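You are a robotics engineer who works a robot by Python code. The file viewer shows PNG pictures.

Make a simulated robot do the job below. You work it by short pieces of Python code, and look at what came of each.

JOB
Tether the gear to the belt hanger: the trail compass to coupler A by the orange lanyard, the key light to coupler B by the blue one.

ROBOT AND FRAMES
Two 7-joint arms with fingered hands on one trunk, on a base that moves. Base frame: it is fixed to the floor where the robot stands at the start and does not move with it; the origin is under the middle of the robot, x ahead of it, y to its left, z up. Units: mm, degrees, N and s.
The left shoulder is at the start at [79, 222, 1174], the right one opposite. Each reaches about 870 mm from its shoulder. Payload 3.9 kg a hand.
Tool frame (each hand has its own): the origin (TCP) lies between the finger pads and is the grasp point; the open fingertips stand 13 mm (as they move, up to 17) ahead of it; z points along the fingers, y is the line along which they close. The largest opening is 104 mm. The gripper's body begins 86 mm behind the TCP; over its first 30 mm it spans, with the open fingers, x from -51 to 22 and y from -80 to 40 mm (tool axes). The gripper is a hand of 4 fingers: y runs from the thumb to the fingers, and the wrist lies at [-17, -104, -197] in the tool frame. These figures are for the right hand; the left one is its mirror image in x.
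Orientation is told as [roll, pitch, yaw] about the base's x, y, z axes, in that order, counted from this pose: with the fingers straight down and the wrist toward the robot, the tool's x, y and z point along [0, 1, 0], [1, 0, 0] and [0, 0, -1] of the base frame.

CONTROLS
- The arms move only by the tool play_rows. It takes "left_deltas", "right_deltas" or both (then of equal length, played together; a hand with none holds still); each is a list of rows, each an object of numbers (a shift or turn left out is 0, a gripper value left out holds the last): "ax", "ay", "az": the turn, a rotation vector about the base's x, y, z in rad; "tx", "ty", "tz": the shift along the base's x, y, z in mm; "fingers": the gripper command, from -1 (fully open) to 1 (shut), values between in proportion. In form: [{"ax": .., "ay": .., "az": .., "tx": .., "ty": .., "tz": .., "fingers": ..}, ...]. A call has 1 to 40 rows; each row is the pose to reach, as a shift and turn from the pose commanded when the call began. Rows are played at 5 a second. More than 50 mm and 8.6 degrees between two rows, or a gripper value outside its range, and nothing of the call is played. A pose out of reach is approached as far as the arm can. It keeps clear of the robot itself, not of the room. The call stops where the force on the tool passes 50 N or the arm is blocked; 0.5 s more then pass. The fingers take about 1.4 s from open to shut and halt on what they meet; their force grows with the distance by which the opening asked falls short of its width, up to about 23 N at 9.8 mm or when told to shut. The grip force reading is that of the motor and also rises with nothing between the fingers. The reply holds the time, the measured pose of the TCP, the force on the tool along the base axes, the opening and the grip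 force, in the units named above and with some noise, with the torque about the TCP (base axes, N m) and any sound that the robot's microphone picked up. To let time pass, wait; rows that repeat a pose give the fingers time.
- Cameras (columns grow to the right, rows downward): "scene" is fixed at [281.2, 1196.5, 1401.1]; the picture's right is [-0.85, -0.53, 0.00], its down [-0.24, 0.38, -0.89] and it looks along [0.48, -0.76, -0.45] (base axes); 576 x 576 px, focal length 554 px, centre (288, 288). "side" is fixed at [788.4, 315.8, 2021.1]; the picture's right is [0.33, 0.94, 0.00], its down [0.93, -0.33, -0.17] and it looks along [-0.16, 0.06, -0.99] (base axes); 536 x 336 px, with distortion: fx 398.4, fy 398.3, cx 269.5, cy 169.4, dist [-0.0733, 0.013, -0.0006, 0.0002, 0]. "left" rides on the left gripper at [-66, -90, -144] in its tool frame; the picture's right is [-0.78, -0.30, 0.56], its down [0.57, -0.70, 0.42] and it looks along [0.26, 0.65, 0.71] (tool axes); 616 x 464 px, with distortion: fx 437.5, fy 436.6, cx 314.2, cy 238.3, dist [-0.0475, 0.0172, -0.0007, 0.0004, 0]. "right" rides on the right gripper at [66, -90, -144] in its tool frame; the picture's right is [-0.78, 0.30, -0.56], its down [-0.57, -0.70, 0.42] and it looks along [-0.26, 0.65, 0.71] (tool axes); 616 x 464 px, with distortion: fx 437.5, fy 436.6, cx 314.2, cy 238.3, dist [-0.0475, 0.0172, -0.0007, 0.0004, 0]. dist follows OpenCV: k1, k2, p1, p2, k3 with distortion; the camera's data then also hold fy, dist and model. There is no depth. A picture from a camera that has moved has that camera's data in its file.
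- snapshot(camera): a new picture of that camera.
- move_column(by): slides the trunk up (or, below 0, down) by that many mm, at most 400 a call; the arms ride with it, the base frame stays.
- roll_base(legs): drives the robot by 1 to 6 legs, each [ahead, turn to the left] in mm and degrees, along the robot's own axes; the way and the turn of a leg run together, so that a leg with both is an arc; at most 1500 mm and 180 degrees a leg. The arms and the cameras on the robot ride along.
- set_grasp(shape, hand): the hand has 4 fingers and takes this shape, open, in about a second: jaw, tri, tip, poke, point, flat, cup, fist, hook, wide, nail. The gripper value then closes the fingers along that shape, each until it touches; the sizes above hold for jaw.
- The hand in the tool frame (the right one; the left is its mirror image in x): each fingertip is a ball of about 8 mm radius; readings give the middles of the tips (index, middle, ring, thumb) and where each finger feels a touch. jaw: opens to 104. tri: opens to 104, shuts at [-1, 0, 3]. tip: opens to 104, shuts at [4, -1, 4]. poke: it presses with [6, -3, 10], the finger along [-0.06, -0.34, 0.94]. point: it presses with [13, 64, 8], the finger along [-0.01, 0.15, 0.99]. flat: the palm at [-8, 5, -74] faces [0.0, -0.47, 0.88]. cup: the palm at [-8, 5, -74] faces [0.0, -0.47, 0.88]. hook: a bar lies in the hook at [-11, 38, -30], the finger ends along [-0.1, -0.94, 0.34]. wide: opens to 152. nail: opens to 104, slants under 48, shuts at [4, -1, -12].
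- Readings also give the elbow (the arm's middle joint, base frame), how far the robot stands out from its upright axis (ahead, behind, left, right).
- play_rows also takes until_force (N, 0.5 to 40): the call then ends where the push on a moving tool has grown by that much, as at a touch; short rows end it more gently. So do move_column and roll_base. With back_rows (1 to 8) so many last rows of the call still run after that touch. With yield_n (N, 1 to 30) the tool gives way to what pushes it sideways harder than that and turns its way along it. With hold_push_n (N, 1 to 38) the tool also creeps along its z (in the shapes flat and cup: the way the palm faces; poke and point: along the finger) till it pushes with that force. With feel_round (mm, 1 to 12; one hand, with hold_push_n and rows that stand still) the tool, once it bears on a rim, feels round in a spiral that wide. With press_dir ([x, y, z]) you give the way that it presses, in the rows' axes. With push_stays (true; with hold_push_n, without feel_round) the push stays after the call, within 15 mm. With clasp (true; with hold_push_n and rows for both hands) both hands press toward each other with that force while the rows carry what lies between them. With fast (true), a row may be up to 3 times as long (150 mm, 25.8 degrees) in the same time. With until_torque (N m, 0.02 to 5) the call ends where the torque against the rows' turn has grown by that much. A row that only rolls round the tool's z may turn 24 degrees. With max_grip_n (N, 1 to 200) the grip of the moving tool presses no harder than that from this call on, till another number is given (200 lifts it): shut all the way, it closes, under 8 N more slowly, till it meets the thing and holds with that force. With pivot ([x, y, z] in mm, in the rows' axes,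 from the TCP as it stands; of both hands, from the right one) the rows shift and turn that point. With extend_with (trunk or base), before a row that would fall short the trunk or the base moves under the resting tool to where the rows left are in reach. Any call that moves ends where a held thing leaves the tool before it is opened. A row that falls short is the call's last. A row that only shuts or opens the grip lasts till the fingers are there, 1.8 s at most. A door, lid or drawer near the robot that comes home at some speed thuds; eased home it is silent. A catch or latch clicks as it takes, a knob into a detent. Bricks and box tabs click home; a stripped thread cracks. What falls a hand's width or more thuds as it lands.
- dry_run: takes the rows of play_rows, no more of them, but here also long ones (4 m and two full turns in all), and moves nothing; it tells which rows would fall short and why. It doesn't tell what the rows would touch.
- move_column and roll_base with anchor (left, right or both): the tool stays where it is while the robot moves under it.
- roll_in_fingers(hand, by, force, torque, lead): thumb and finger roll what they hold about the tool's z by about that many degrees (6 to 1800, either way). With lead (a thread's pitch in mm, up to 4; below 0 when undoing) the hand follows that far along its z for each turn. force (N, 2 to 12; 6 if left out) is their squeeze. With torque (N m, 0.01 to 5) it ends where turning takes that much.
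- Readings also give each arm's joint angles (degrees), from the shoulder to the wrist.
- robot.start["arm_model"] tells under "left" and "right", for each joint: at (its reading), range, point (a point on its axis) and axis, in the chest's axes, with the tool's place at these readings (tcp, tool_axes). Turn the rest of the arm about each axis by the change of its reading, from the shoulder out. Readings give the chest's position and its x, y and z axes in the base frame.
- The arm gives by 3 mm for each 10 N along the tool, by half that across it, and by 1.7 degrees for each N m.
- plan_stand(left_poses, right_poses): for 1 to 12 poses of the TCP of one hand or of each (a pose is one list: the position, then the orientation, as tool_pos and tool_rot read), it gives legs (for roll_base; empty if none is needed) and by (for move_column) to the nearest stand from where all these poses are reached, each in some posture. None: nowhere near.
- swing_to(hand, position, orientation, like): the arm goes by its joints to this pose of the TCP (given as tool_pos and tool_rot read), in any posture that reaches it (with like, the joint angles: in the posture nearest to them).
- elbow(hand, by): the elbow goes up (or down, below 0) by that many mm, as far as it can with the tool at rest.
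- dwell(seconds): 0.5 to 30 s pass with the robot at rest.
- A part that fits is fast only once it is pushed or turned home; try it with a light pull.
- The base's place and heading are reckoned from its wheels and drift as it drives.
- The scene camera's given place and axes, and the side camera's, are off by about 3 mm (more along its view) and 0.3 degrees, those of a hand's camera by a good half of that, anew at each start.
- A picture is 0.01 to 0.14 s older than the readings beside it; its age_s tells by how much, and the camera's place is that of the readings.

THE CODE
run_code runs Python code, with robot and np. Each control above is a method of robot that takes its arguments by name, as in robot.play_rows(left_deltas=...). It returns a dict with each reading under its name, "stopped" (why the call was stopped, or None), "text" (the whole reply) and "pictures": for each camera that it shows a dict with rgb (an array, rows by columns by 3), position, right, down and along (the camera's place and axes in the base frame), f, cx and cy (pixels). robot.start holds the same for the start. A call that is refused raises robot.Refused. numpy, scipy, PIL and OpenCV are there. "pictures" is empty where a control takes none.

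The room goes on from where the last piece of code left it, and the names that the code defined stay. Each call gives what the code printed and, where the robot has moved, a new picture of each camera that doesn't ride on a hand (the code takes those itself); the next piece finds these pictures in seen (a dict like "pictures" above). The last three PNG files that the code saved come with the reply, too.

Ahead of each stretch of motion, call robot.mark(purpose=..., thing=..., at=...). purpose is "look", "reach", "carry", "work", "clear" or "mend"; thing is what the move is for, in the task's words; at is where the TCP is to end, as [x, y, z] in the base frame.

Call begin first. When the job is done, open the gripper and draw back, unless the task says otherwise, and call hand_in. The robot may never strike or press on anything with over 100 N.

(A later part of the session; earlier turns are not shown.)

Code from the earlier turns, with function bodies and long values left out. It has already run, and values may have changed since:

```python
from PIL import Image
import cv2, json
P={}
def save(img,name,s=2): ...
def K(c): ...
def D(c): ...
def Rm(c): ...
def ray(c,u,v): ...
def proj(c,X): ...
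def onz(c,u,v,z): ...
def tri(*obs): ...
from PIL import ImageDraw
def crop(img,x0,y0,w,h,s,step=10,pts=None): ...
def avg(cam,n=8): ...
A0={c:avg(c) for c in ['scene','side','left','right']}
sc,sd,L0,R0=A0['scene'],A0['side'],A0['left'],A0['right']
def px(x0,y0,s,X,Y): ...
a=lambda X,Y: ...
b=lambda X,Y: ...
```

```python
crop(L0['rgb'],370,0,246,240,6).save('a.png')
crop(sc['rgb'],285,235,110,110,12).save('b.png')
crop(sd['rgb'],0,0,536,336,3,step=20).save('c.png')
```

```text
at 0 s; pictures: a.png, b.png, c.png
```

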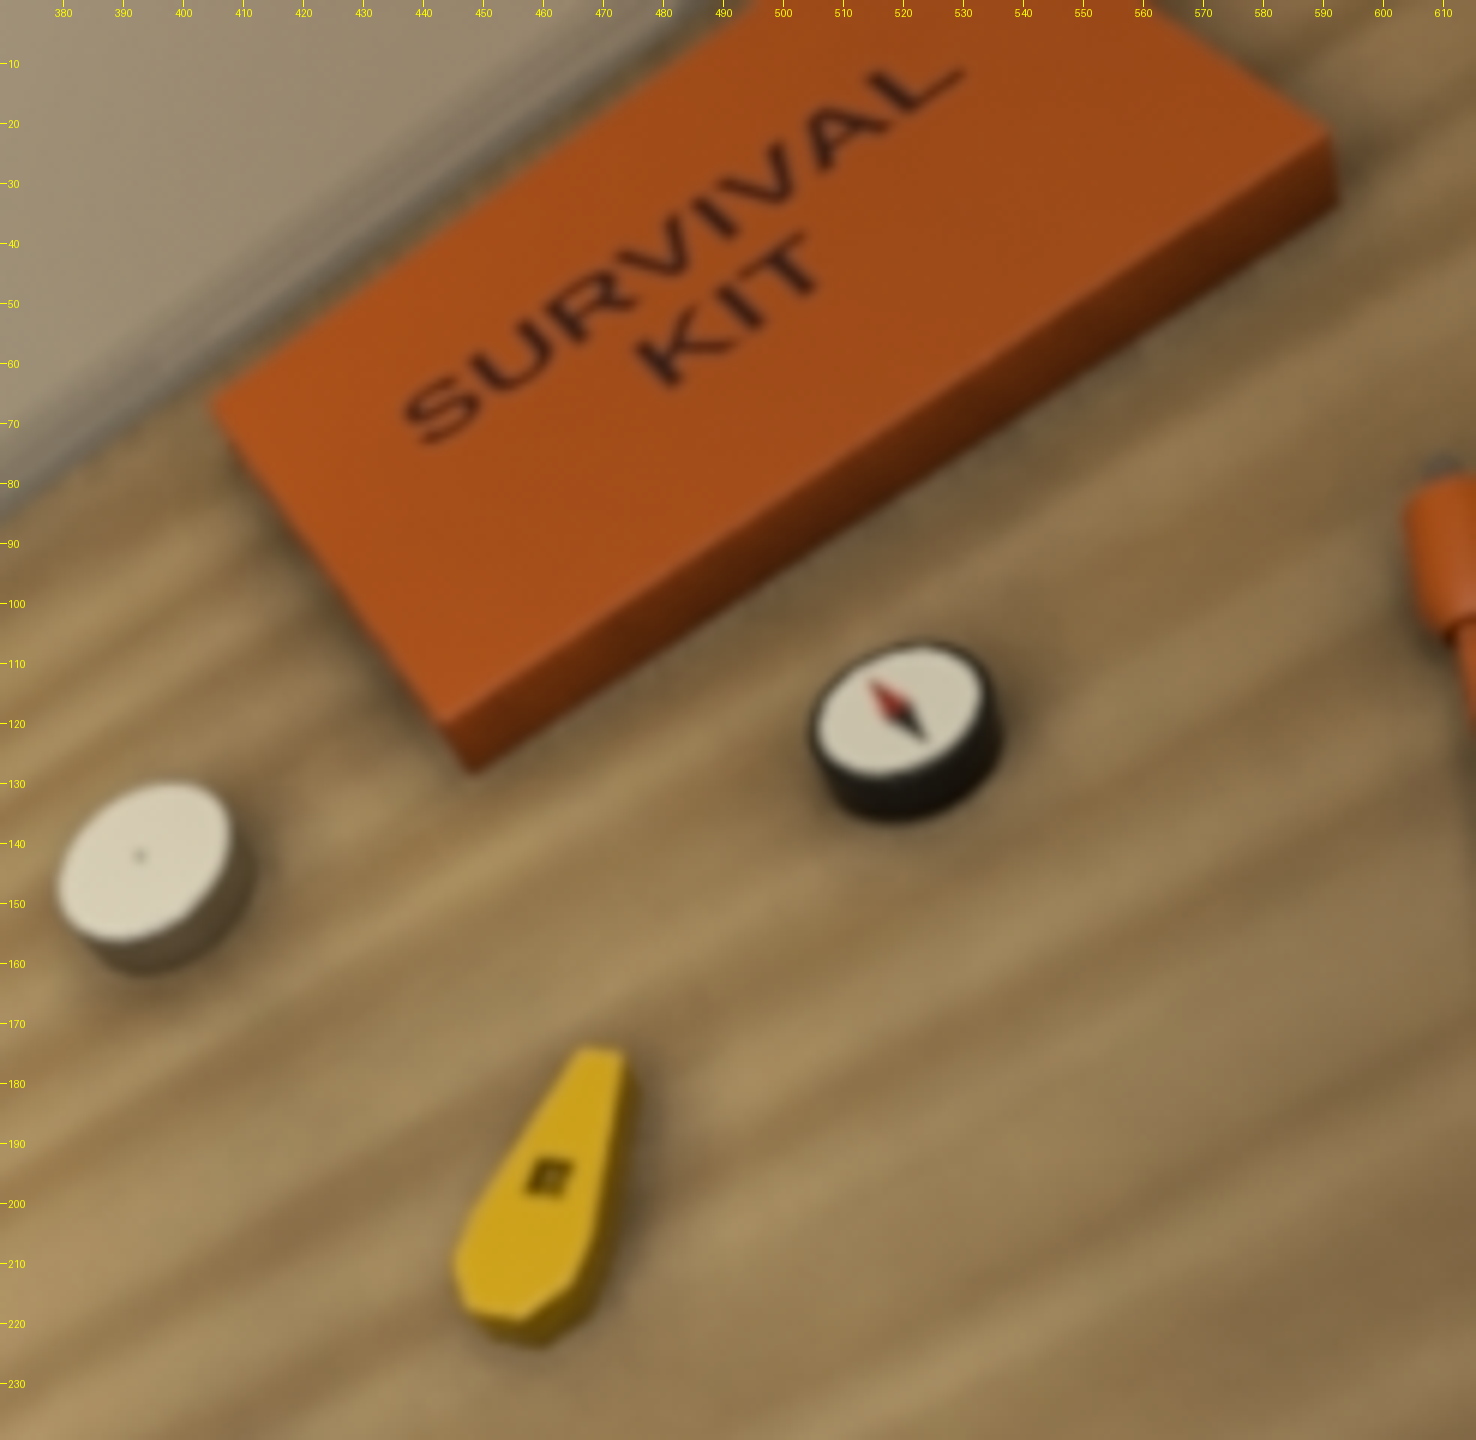

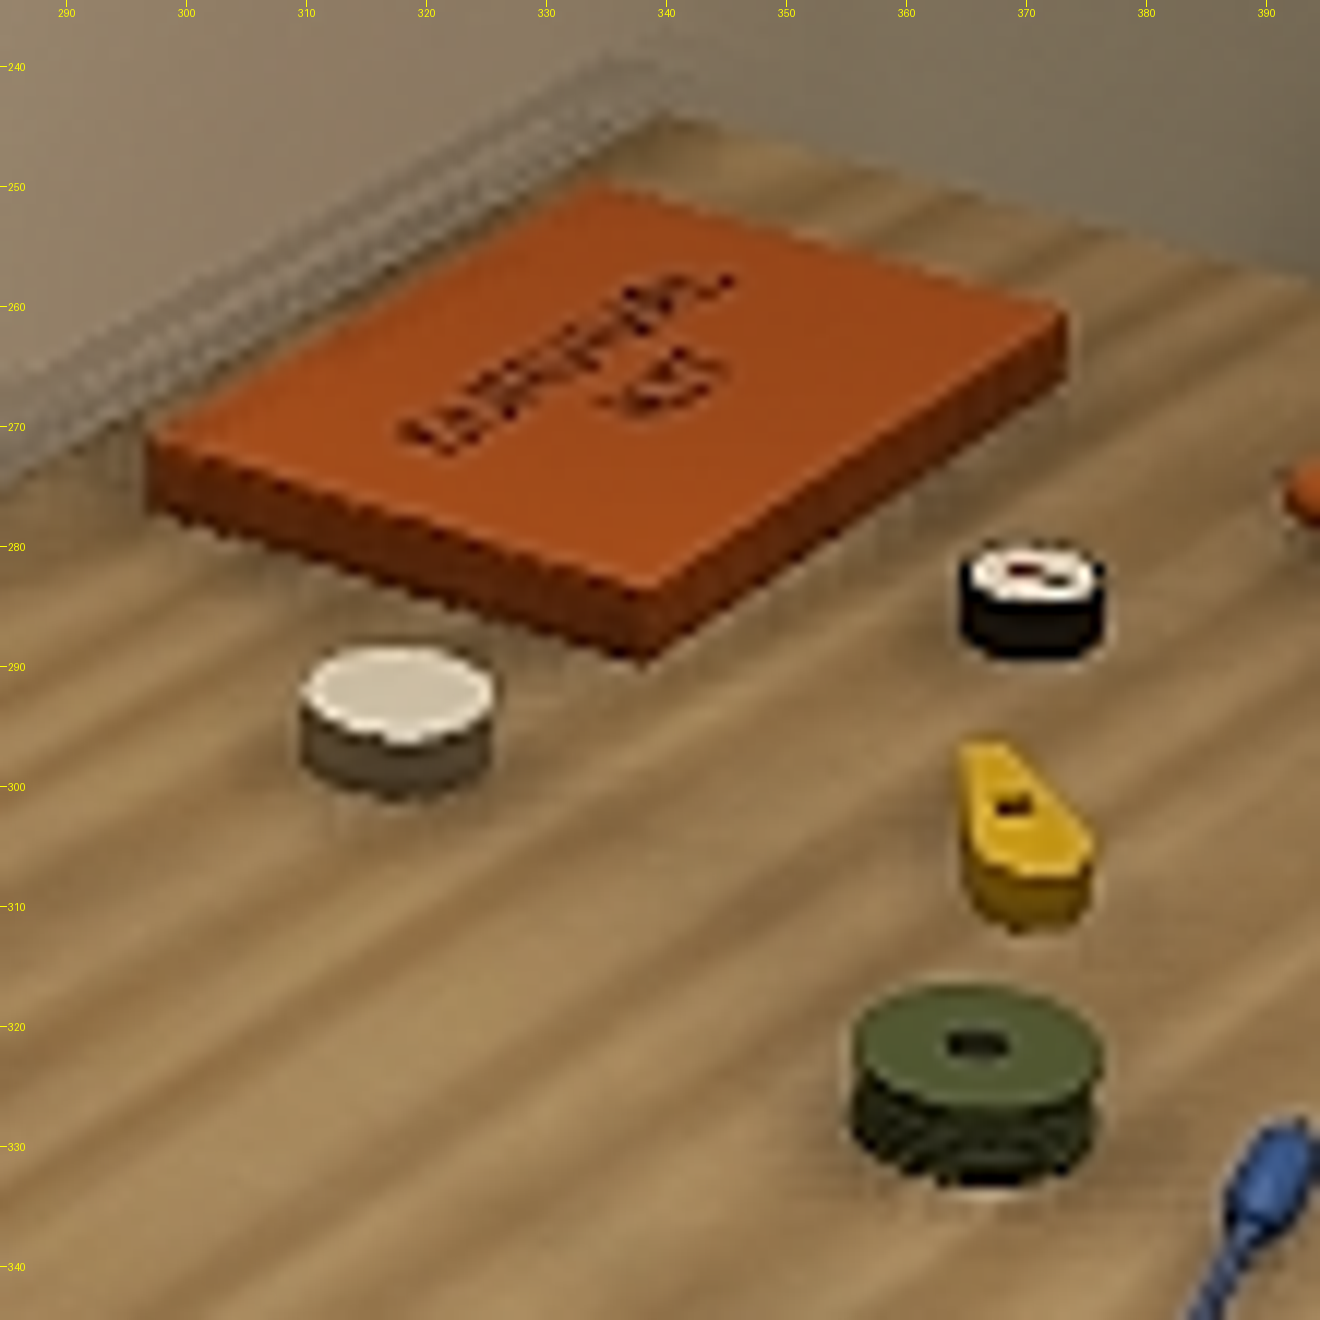

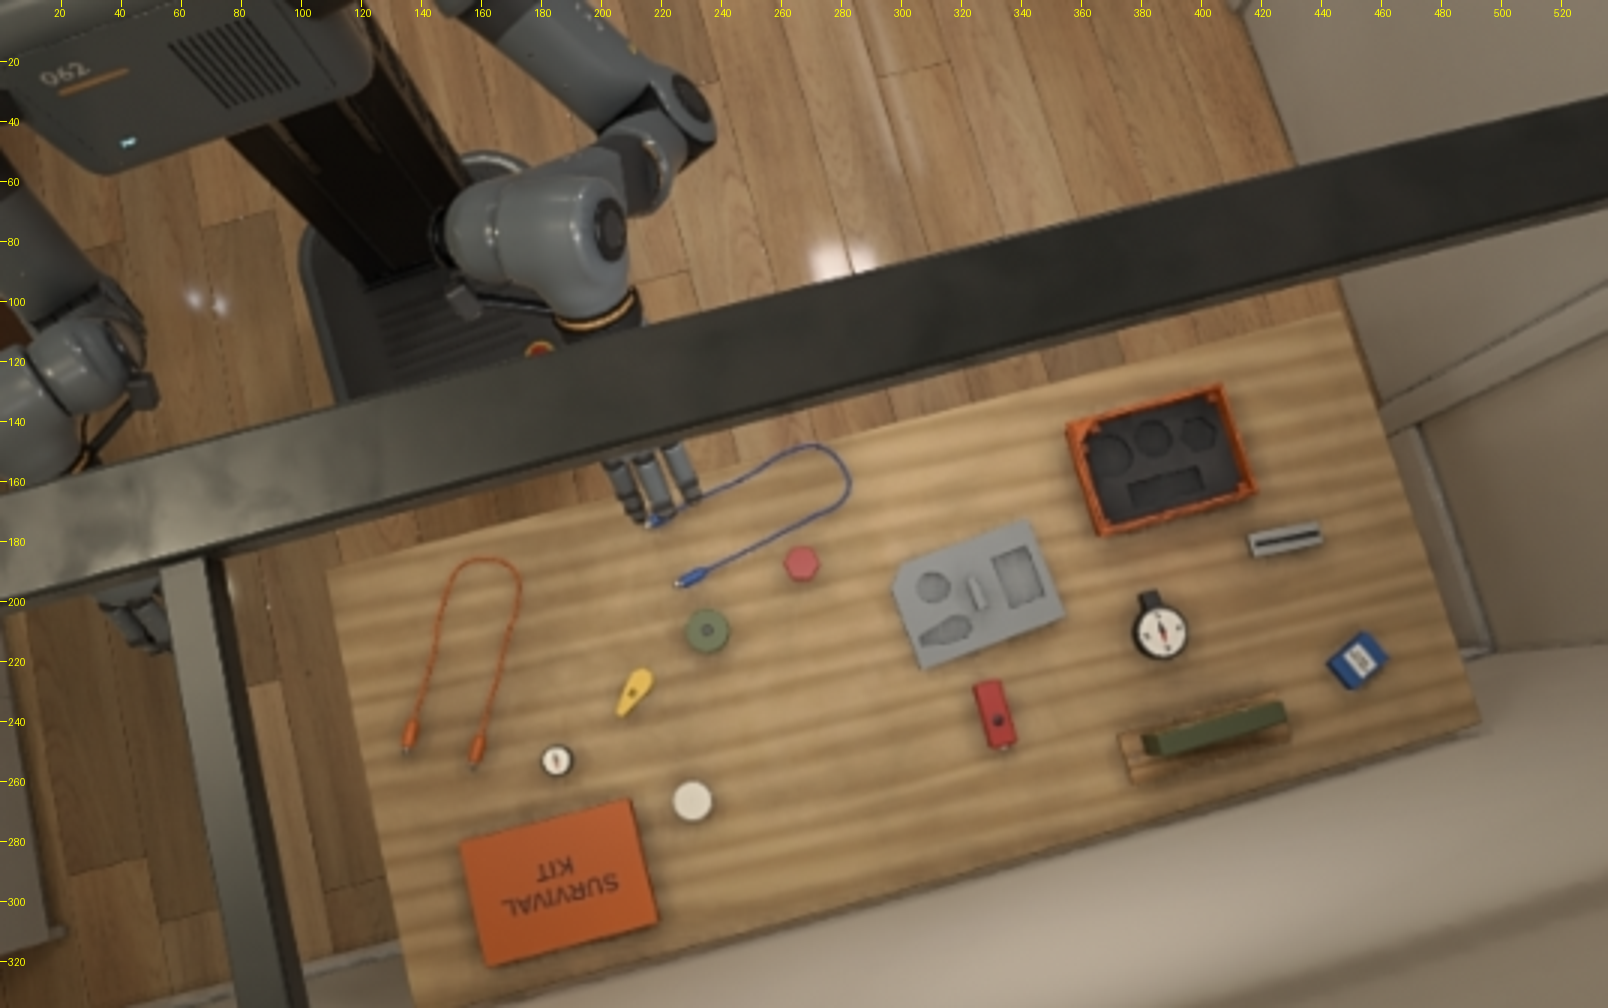

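```python
crop(sc['rgb'],0,340,330,236,5).save('a.png')
crop(sd['rgb'],290,100,210,150,8).save('b.png')
crop(sd['rgb'],120,230,150,106,10).save('c.png')
```

```text
at 0 s; pictures: a.png, b.png, c.png
```

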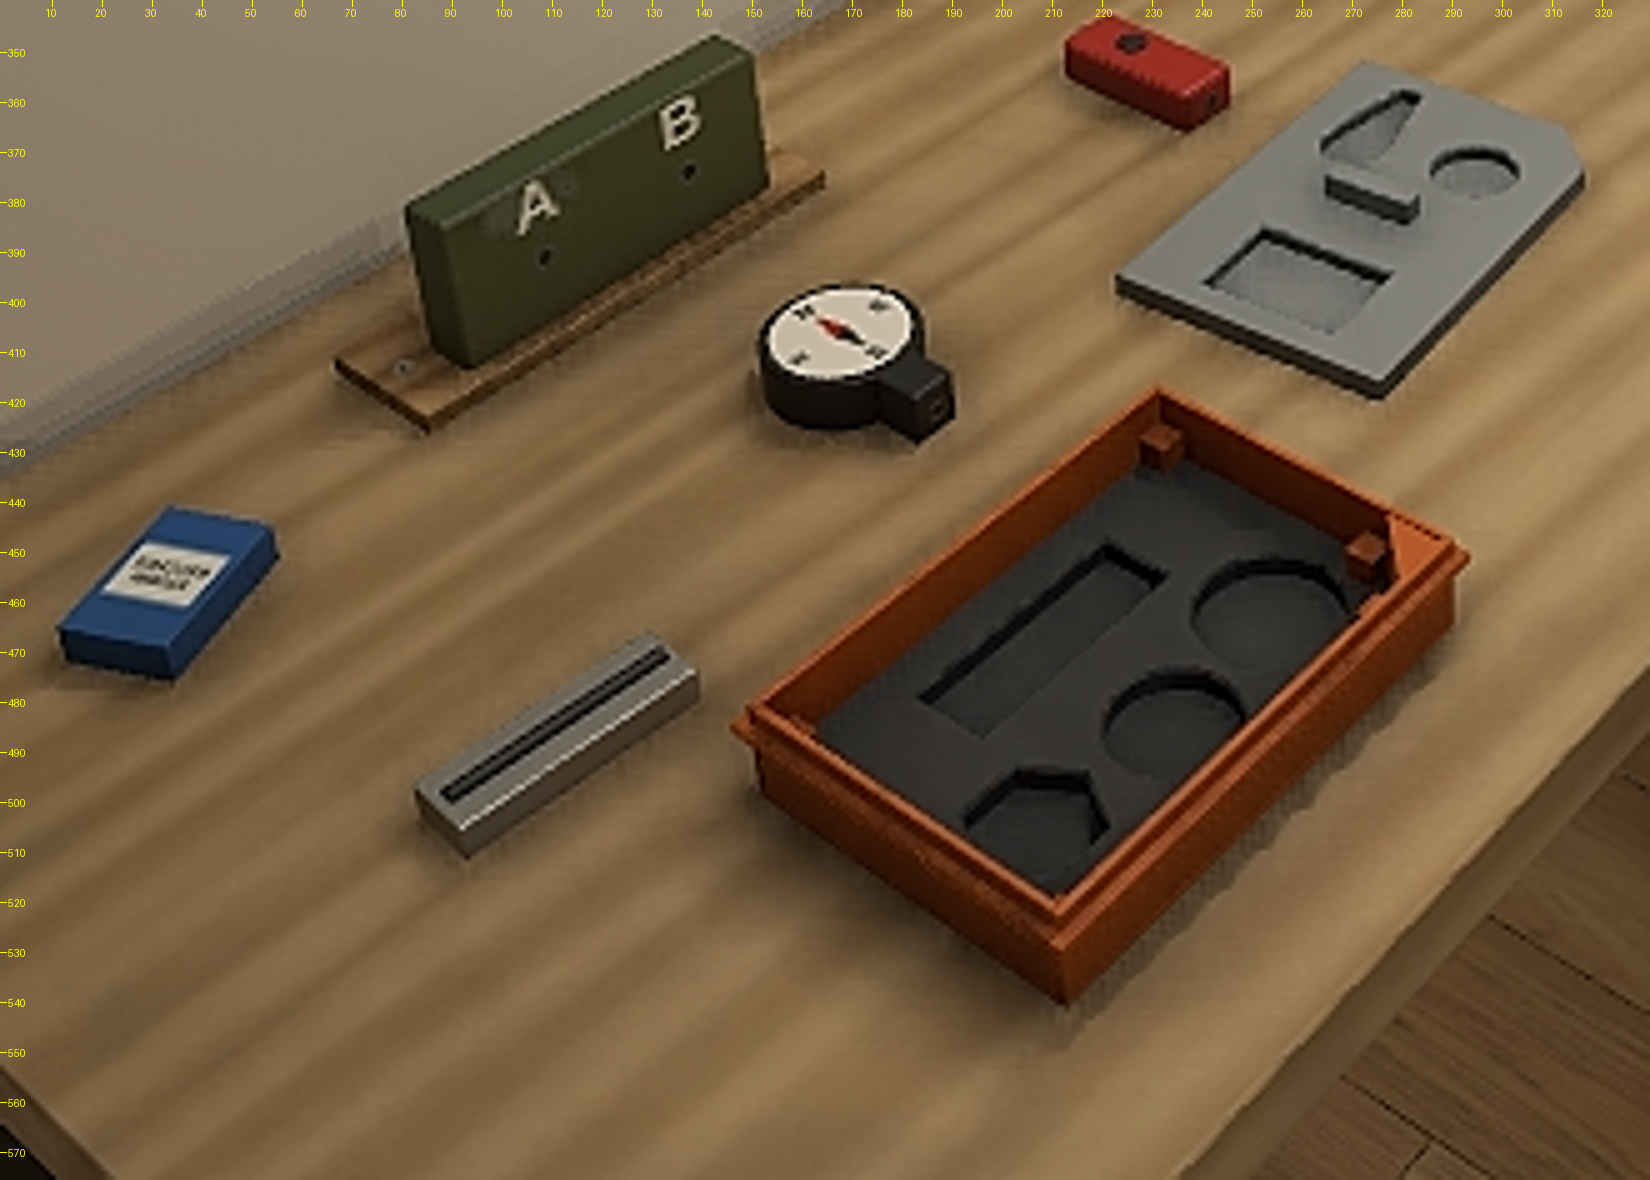

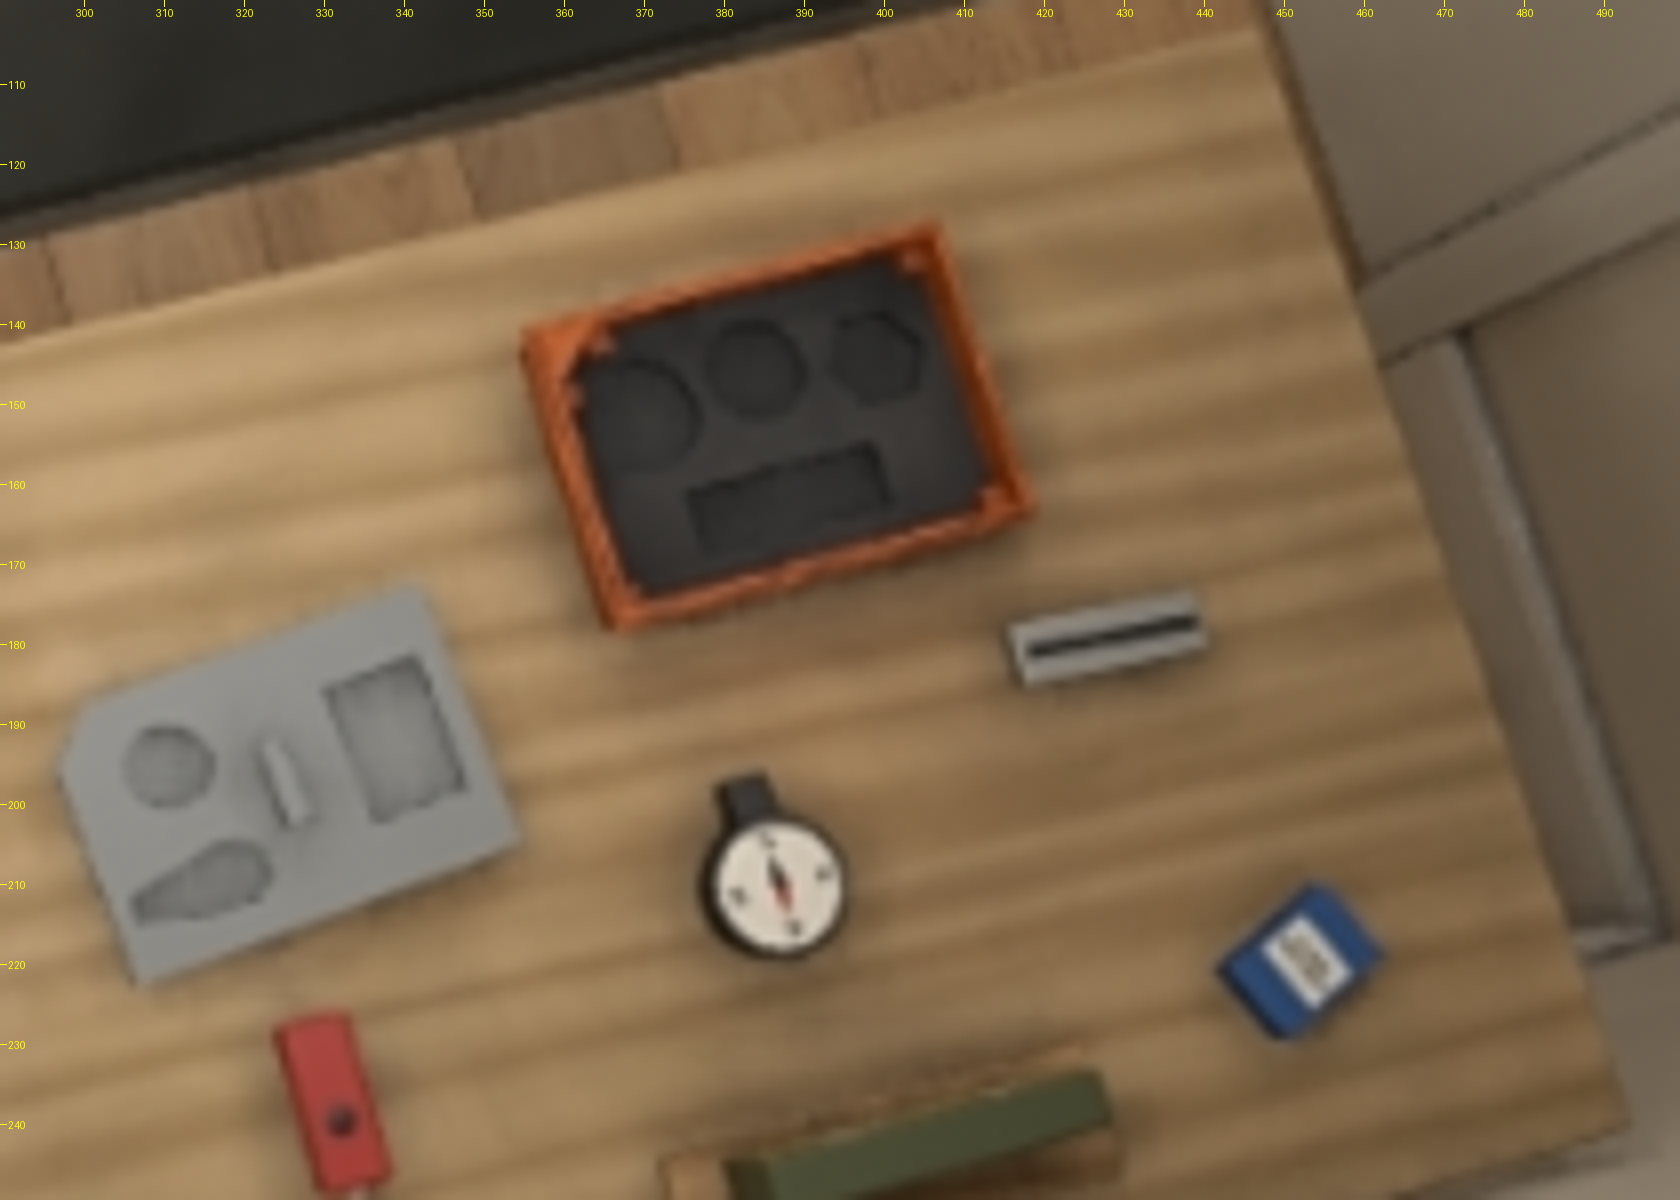

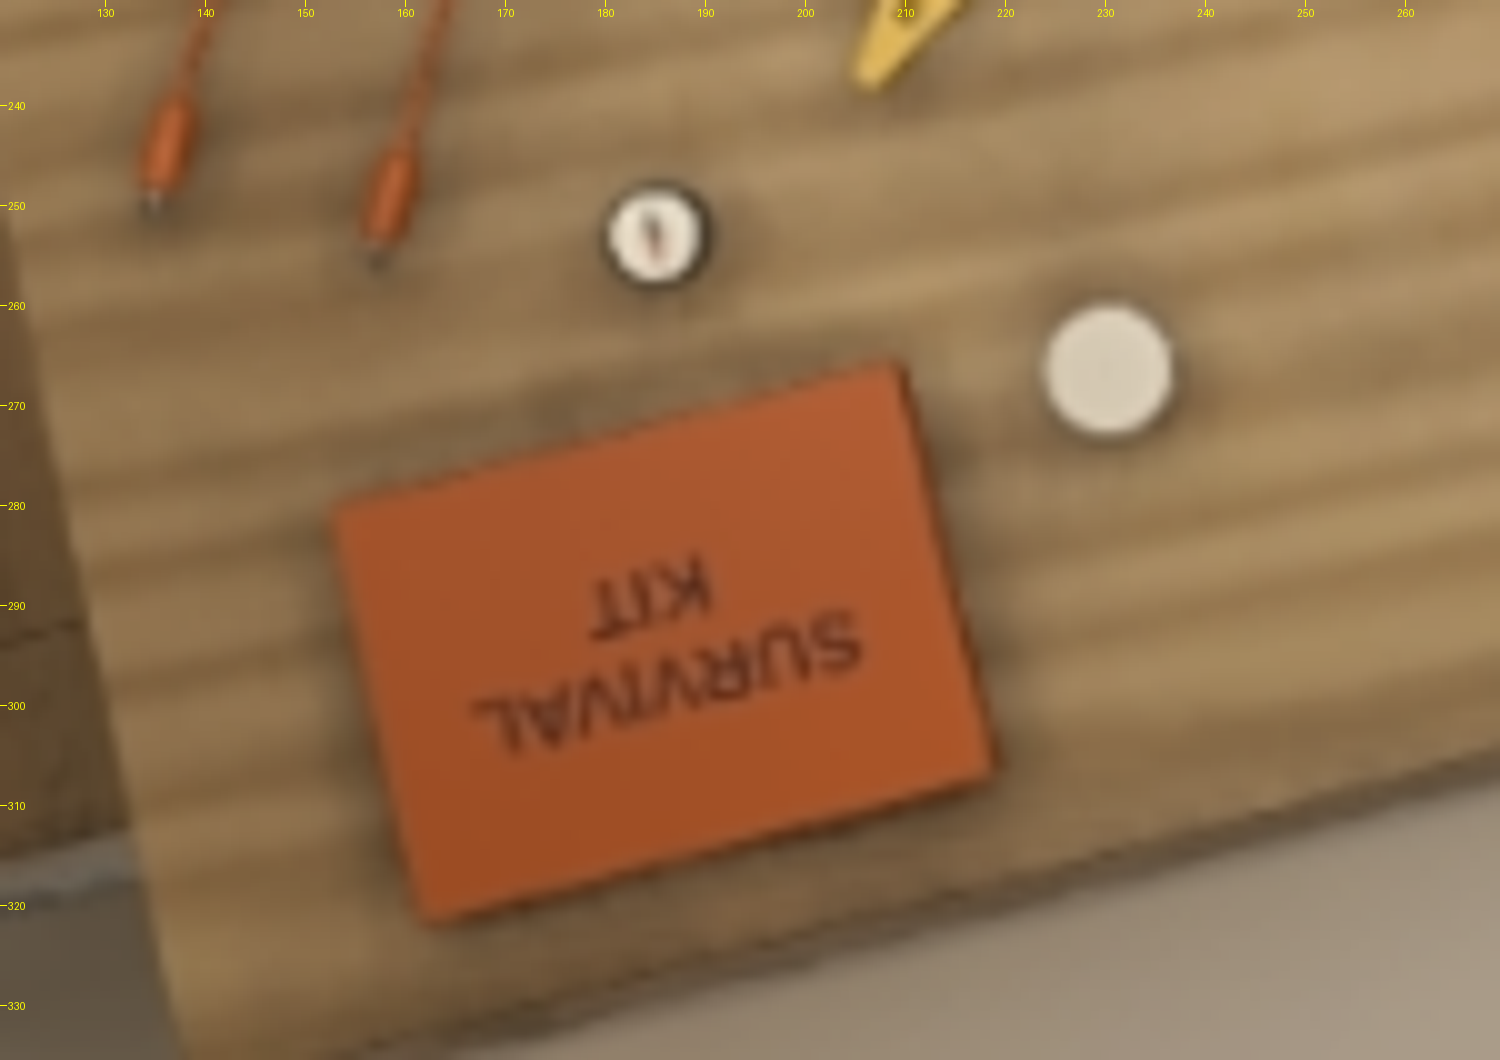

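```python
from scipy.optimize import least_squares
from scipy.spatial.transform import Rotation as Rot
def mk(cam,x0,y0,s): return lambda X,Y:(cam,)+px(x0,y0,s,X,Y)
s1=mk('sc',55,330,8); s2=mk('sc',340,250,8); s3=mk('sc',285,235,12); s4=mk('sc',0,340,5)
d1=mk('sd',310,185,11); d2=mk('sd',105,135,8); d3=mk('sd',290,100,8); d4=mk('sd',120,230,10); d5=mk('sd',0,0,3)
l1=mk('L0',300,240,6); l2=mk('L0',370,0,6); r1=mk('R0',80,20,8)
OBS={
'compass':[s1(903,612),d1(853,283)],
'button':[s1(1371,148),d1(249,605)],
'hAf':[s1(272,442),d1(1293,537)],
'hAb':[s1(208,410),d1(1312,611)],
'hBf':[s1(762,166),d1(832,658)],
'hBb':[s1(704,135),d1(852,742)],
'smallc':[s3(1033,574),d4(655,236),l2(899,709),r1(258,134)],
'candle':[s3(399,692),d4(1108,369),l2(144,861)],
'whistle':[s3(1014,805),d2(846,768),l2(549,1177)],
'spool':[s3(977,1044),d2(1046,600),l1(604,180)],
'hex':[s2(134,814),d2(1298,423),l1(146,682)],
'lidFL':[s3(648,587),d4(900,357),l2(442,722)],
'lidFR':[s3(1068,311),d4(328,503),l2(1331,128),r1(1206,555)],
'lidBL':[s3(143,436),d4(998,773),l2(208,402)],
'lidBR':[s3(598,178),d4(422,928)],
'lidFRb':[s3(1068,378),l2(1341,206),r1(1155,634)],
'lidFLb':[s3(645,669),l2(472,775)],
'rodL':[s4(446,797),d3(1197,621)],
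'rodR':[s4(665,652),d3(1027,652)],
'label':[s4(167,574),d3(1307,962)],
'trayBL':[s4(1115,276),d3(523,841)],
'trayBR':[s4(1364,59),d3(138,989)],
'trayFL':[s4(1380,382),d3(418,581)],
'blue1':[s2(408,666),l1(768,478)],
'blue2':[s2(681,726),l1(1050,846)],
'or1':[s2(449,213),d4(390,197),r1(600,708)],
'or2':[s2(631,173),d4(166,145),r1(865,1191)],
}
CAM0={'sc':sc,'sd':sd,'L0':L0,'R0':R0}
def adj(c,p):
    c=dict(c); R=Rot.from_rotvec(np.radians(p[3:])).as_matrix()
    c['position']=c['position']+p[:3]
    for k in ['right','down','along']: c[k]=R@c[k]
    return c
names=list(OBS); cn=list(CAM0)
X0=np.array([tri(*[(CAM0[c],u,v) for c,u,v in OBS[n]])[0] for n in names])
sig={'sc':[3,3,3,.3,.3,.3],'sd':[3,3,5,.3,.3,.3],'L0':[1.7]*3+[.2]*3,'R0':[1.7]*3+[.2]*3}
def res(x):
    cs={c:adj(CAM0[c],x[6*i:6*i+6]) for i,c in enumerate(cn)}
    X=x[24:].reshape(-1,3); r=[]
    for j,n in enumerate(names):
        for c,u,v in OBS[n]: r+=list((proj(cs[c],X[j])-[u,v])/0.35)
    for i,c in enumerate(cn): r+=list(x[6*i:6*i+6]/sig[c])
    Z=lambda n:X[names.index(n),2]
    for p,q in [('lidFL','lidFR'),('lidFL','lidBL'),('lidFL','lidBR'),('lidFRb','lidFLb'),('hAf','hBf'),('hAb','hBb'),('rodL','rodR'),('trayBL','trayBR'),('trayBL','trayFL'),('blue1','blue2'),('blue1','or1'),('or1','or2')]:
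        r.append((Z(p)-Z(q))/0.3)
    return np.array(r)
S=least_squares(res,np.r_[np.zeros(24),X0.ravel()],loss='soft_l1')
np.set_printoptions(precision=2,suppress=True)
for i,c in enumerate(cn): print(c,S.x[6*i:6*i+6])
CA={c:adj(CAM0[c],S.x[6*i:6*i+6]) for i,c in enumerate(cn)}
XX=dict(zip(names,S.x[24:].reshape(-1,3)))
for n in names: print(n,XX[n],[np.round(proj(CA[c],XX[n])-[u,v],1).tolist() for c,u,v in OBS[n]])
```

```text
sc [-0.79  0.5   0.48  0.18 -0.09 -0.2 ]
sd [ 0.39  1.21 -2.99  0.37 -0.14 -0.11]
L0 [-0.24 -0.94  0.54 -0.01 -0.08 -0.1 ]
R0 [ 0.36  0.31 -0.38 -0.03  0.06  0.13]
compass [835.49 686.53 820.86] [[0.0, 0.0], [0.1, 0.0]]
button [860.23 498.1  821.98] [[0.1, 0.0], [0.1, 0.1]]
hAf [934.39 755.39 868.51] [[-0.2, -0.0], [-0.7, -0.1]]
hAb [954.83 754.21 867.61] [[-0.1, 0.0], [-0.2, -0.0]]
hBf [922.79 630.35 868.51] [[0.2, 0.0], [0.3, 0.1]]
hBb [944.25 627.   867.6 ] [[0.1, -0.0], [0.1, 0.0]]
smallc [750.83  72.41 813.98] [[-0.1, -0.2], [0.0, -0.1], [-0.1, -0.1], [-0.1, 0.1]]
candle [832.32 187.37 814.71] [[-0.0, 0.1], [0.1, -0.1], [0.0, -0.1]]
whistle [712.58 165.06 813.64] [[-0.1, -0.1], [0.2, -0.1], [0.1, -0.0]]
spool [678.25 255.77 816.79] [[-0.0, -0.0], [0.0, -0.1], [0.0, -0.0]]
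hex [646.34 367.68 815.43] [[0.1, 0.1], [0.0, -0.2], [-0.0, -0.1]]
lidFL [808.85 128.82 818.81] [[-0.1, 0.2], [-0.6, 0.3], [-0.0, 0.1]]
lidFR [794.57 -42.25 818.83] [[0.1, -0.2], [0.2, 0.4], [0.1, 0.2], [0.0, -0.0]]
lidBL [931.02 118.77 818.71] [[0.3, -0.0], [-0.3, 0.0], [-0.4, -0.0]]
lidBR [916.99 -53.47 818.8 ] [[-0.4, -0.0], [-0.3, -0.3]]
lidFRb [794.31 -42.02 802.2 ] [[-0.3, 0.1], [0.1, -0.1], [-0.2, 0.1]]
lidFLb [808.95 128.68 802.17] [[-0.1, -0.5], [0.1, 0.1]]
rodL [796.23 882.34 813.73] [[-0.0, -0.1], [-0.0, -0.1]]
rodR [785.05 813.57 813.76] [[-0.0, 0.0], [-0.1, 0.0]]
label [932.53 869.94 815.  ] [[0.0, 0.0], [0.1, 0.0]]
trayBL [786.84 603.33 809.2 ] [[0.1, 0.0], [0.2, 0.1]]
trayBR [789.01 444.8  809.22] [[-0.0, 0.1], [-0.1, 0.0]]
trayFL [678.91 601.78 809.17] [[-0.0, -0.1], [0.0, -0.1]]
blue1 [621.25 257.93 808.52] [[0.0, 0.0], [-0.0, -0.0]]
blue2 [552.21 248.79 808.51] [[-0.1, -0.1], [0.0, 0.1]]
or1 [714.01  -0.9  808.53] [[0.6, 0.4], [0.0, 0.1], [0.1, -0.1]]
or2 [677.24 -59.73 808.55] [[0.4, 0.2], [0.3, 0.1], [0.1, -0.0]]
at 0 s; pictures: none, as the robot has not moved
```

```python
np.set_printoptions(precision=1,suppress=True)
ZT=802.0
def Z(o,z): return onz(CA[o[0]],o[1],o[2],z)
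def onplane(c,u,v,p0,n):
    o,d=ray(c,u,v); return o+d*((p0-o)@n)/(d@n)
print('table corners',Z(d5(328,571),ZT),Z(d5(1338,308),ZT),Z(d5(1482,720),ZT))
print('wall left at floor',Z(d5(1490,650),0),Z(d5(1415,425),0))
print('cabinet floor',Z(d5(1297,165),0),Z(d5(1240,10),0))
for z in [0,200,300]: print('base',z,Z(d5(300,255),z),Z(d5(520,165),z),Z(d5(338,400),z),Z(d5(540,350),z))
print('leg foot',onz(CA['sc'],432,521,0), 'base in scene',onz(CA['sc'],560,520,250))
# hanger face
t=XX['hAf']-XX['hBf']; t[2]=0; t/=np.linalg.norm(t); nH=np.array([t[1],-t[0],0]); print('hanger normal(in)',nH,np.degrees(np.arctan2(nH[1],nH[0])))
pH=(XX['hAf']+XX['hBf'])/2
for nm,o in [('A',s1(432,491)),('B',s1(663,353)),('botA',s1(312,670)),('botB',s1(792,377))]:
    print(nm,onplane(CA['sc'],o[1],o[2],pH,nH))
print('plate',Z(s1(246,775),ZT),Z(s1(880,375),ZT),Z(s1(97,672),ZT))
print('compass neck bottom',Z(s1(1029,793),ZT),Z(s1(1089,747),ZT),'top',Z(s1(1025,716),819),Z(s1(1082,678),819), 'sock',Z(s1(1058,732),811))
print('light bottom',Z(s1(1460,294),ZT),Z(s1(1529,248),ZT),Z(s1(1266,207),ZT),'sock',Z(s1(1499,241),811))
print('light top side',[Z(d1(*p),820) for p in [(163,480),(262,456),(321,688),(221,713)]])
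print('compass side',[Z(d1(*p),820) for p in [(775,143),(835,125),(853,283),(836,220),(873,343),(946,283),(853,384)]])
for nm,pp in [('or1',[r1(487,722),r1(708,697),r1(765,695)]),('or2',[r1(757,1217),r1(965,1167),r1(1022,1161)]),('b1',[l1(697,542),l1(825,430),l1(877,394)]),('b2',[l1(968,914),l1(1118,795),l1(1177,758)])]:
    q=[Z(o,808.5) for o in pp]; d=q[1]-q[0]; print(nm,q,'len',np.linalg.norm(d),np.linalg.norm(q[2]-q[1]),'dir',np.degrees(np.arctan2(d[1],d[0])))
oc=np.array([Z(d2(*p),804) for p in [(265,838),(305,720),(328,590),(355,480),(385,428),(440,410),(500,415),(540,450),(548,500),(520,590),(490,730),(445,878)]])
bc=np.array([Z(d2(*p),804) for p in [(1043,446),(1200,365),(1370,280),(1415,245),(1427,200),(1400,145),(1340,108),(1280,115),(1180,178),(1040,240),(950,290)]])
print(oc,np.linalg.norm(np.diff(oc,axis=0),axis=1).sum());print(bc,np.linalg.norm(np.diff(bc,axis=0),axis=1).sum())
print('box',[Z(d3(*p),838) for p in [(525,330),(937,222),(1037,515),(610,632)]], tri((CA['sc'],)+s4(1158,390)[1:],(CA['sd'],)+d3(622,622)[1:]))
# top-down map
def ortho(c,x0,x1,y0,y1,z,s=1):
    xs=np.arange(x1,x0,-1/s); ys=np.arange(y1,y0,-1/s)
    G=np.stack(np.meshgrid(xs,ys,indexing='ij'),-1).reshape(-1,2)
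    Y=(np.c_[G,np.full(len(G),z)]-c['position'])@Rm(c).T
    x=Y[:,0]/Y[:,2];y=Y[:,1]/Y[:,2];k=D(c);r2=x*x+y*y;f=1+k[0]*r2+k[1]*r2*r2
    xd=x*f+2*k[2]*x*y+k[3]*(r2+2*x*x);yd=y*f+k[2]*(r2+2*y*y)+2*k[3]*x*y
    u=(c['f']*xd+c['cx']);v=(c.get('fy',c['f'])*yd+c['cy']);u[Y[:,2]<=0]=-9
    im=cv2.remap(c['rgb'],u.reshape(len(xs),-1).astype('f4'),v.reshape(len(xs),-1).astype('f4'),cv2.INTER_CUBIC)
    im=Image.fromarray(im);d=ImageDraw.Draw(im);st=50 if s<3 else 10
    for X in range(int(np.ceil(x0/st)*st),int(x1),st): d.line([0,(x1-X)*s,8,(x1-X)*s],fill='yellow');d.text((10,(x1-X)*s-5),str(X),fill='yellow')
    for Yy in range(int(np.ceil(y0/st)*st),int(y1),st): d.line([(y1-Yy)*s,0,(y1-Yy)*s,8],fill='yellow');d.text(((y1-Yy)*s-8,10),str(Yy),fill='yellow')
    return im
ortho(CA['sd'],430,1050,-200,1050,806,1.4).save('a.png')
```

```text
table corners [489.2 -96.1 802. ] [ 578.  1008.6  802. ] [1034.7  973.6  802. ]
wall left at floor [1092.8 1469.8    0. ] [ 683.6 1508.4    0. ]
cabinet floor [ 161.4 1507.4    0. ] [-164.  1535.7    0. ]
base 0 [-279.  -264.3    0. ] [-307.9  162.6    0. ] [   5.9 -270.     0. ] [40.1 94.1  0. ]
base 200 [-173.2 -206.7  200. ] [-199.2  177.9  200. ] [  83.5 -211.8  200. ] [114.3 116.2 200. ]
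base 300 [-120.3 -177.9  300. ] [-144.9  185.6  300. ] [ 122.3 -182.7  300. ] [151.4 127.2 300. ]
leg foot [545.4 -51.5   0. ] base in scene [225.2  -2.2 250. ]
hanger normal(in) [ 1.  -0.1  0. ] -5.298339775483724
A [931.4 722.7 836.6]
B [925.8 662.8 837.2]
botA [934.5 756.4 811.7]
botB [922.8 630.5 812.3]
plate [930.6 778.4 802. ] [917.4 609.4 802. ] [982.9 773.2 802. ]
compass neck bottom [792.6 699.  802. ] [791.6 682.1 802. ] top [794.1 696.3 819. ] [792.2 681.4 819. ] sock [792.2 689.6 811. ]
light bottom [823.7 513.3 802. ] [821.2 489.1 802. ] [885.9 508.5 802. ] sock [820.8 501.1 811. ]
light top side [array([820.7, 488.1, 820. ]), array([823.8, 515.8, 820. ]), array([887.5, 508.6, 820. ]), array([884.5, 480.8, 820. ])]
compass side [array([792.1, 680.7, 820. ]), array([793.2, 698.4, 820. ]), array([835.3, 686.6, 820. ]), array([817.7, 688.7, 820. ]), array([852.5, 685.6, 820. ]), array([844.2, 711.1, 820. ]), array([861. , 676.2, 820. ])]
or1 [array([701.1,   6.5, 808.5]), array([726.2,  -8.6, 808.5]), array([732.4, -13.1, 808.5])] len 29.246882538415022 7.688751314539248 dir -31.106455446402926
or2 [array([664.6, -52.4, 808.5]), array([689.3, -66.9, 808.5]), array([695.5, -71.6, 808.5])] len 28.5902370285773 7.798308875165237 dir -30.482522514658196
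b1 [array([618.4, 272.7, 808.5]), array([623. , 246.4, 808.5]), array([623.5, 236.6, 808.5])] len 26.697032354284545 9.798927237167037 dir -80.09537113084384
b2 [array([549.7, 263.5, 808.5]), array([553.7, 237.1, 808.5]), array([554.1, 227.5, 808.5])] len 26.776941477954608 9.54825927770743 dir -81.30871494237651
[[664.1 -53.6 804. ]
 [626.7 -26.1 804. ]
 [582.3  -3.4 804. ]
 [545.3  18.8 804. ]
 [529.9  35.7 804. ]
 [530.3  57.9 804. ]
 [539.9  79.3 804. ]
 [558.   89.9 804. ]
 [577.5  87.  804. ]
 [606.8  66.5 804. ]
 [653.7  39.8 804. ]
 [701.    7.  804. ]] 395.91804993456003
[[621.1 272.8 804. ]
 [611.7 339.9 804. ]
 [602.3 412.7 804. ]
 [595.2 433.8 804. ]
 [580.1 444.3 804. ]
 [556.1 441.8 804. ]
 [534.3 424.7 804. ]
 [529.2 401.7 804. ]
 [539.8 356.8 804. ]
 [544.8 297.6 804. ]
 [551.7 258.5 804. ]] 402.48726978789716
box [array([604.9, 669.1, 838. ]), array([618.5, 837.1, 838. ]), array([737.8, 828.4, 838. ]), array([724.3, 656.2, 838. ])] (array([721.6, 663.8, 830.9]), [0.3, 0.3])
at 0 s; pictures: a.png
```

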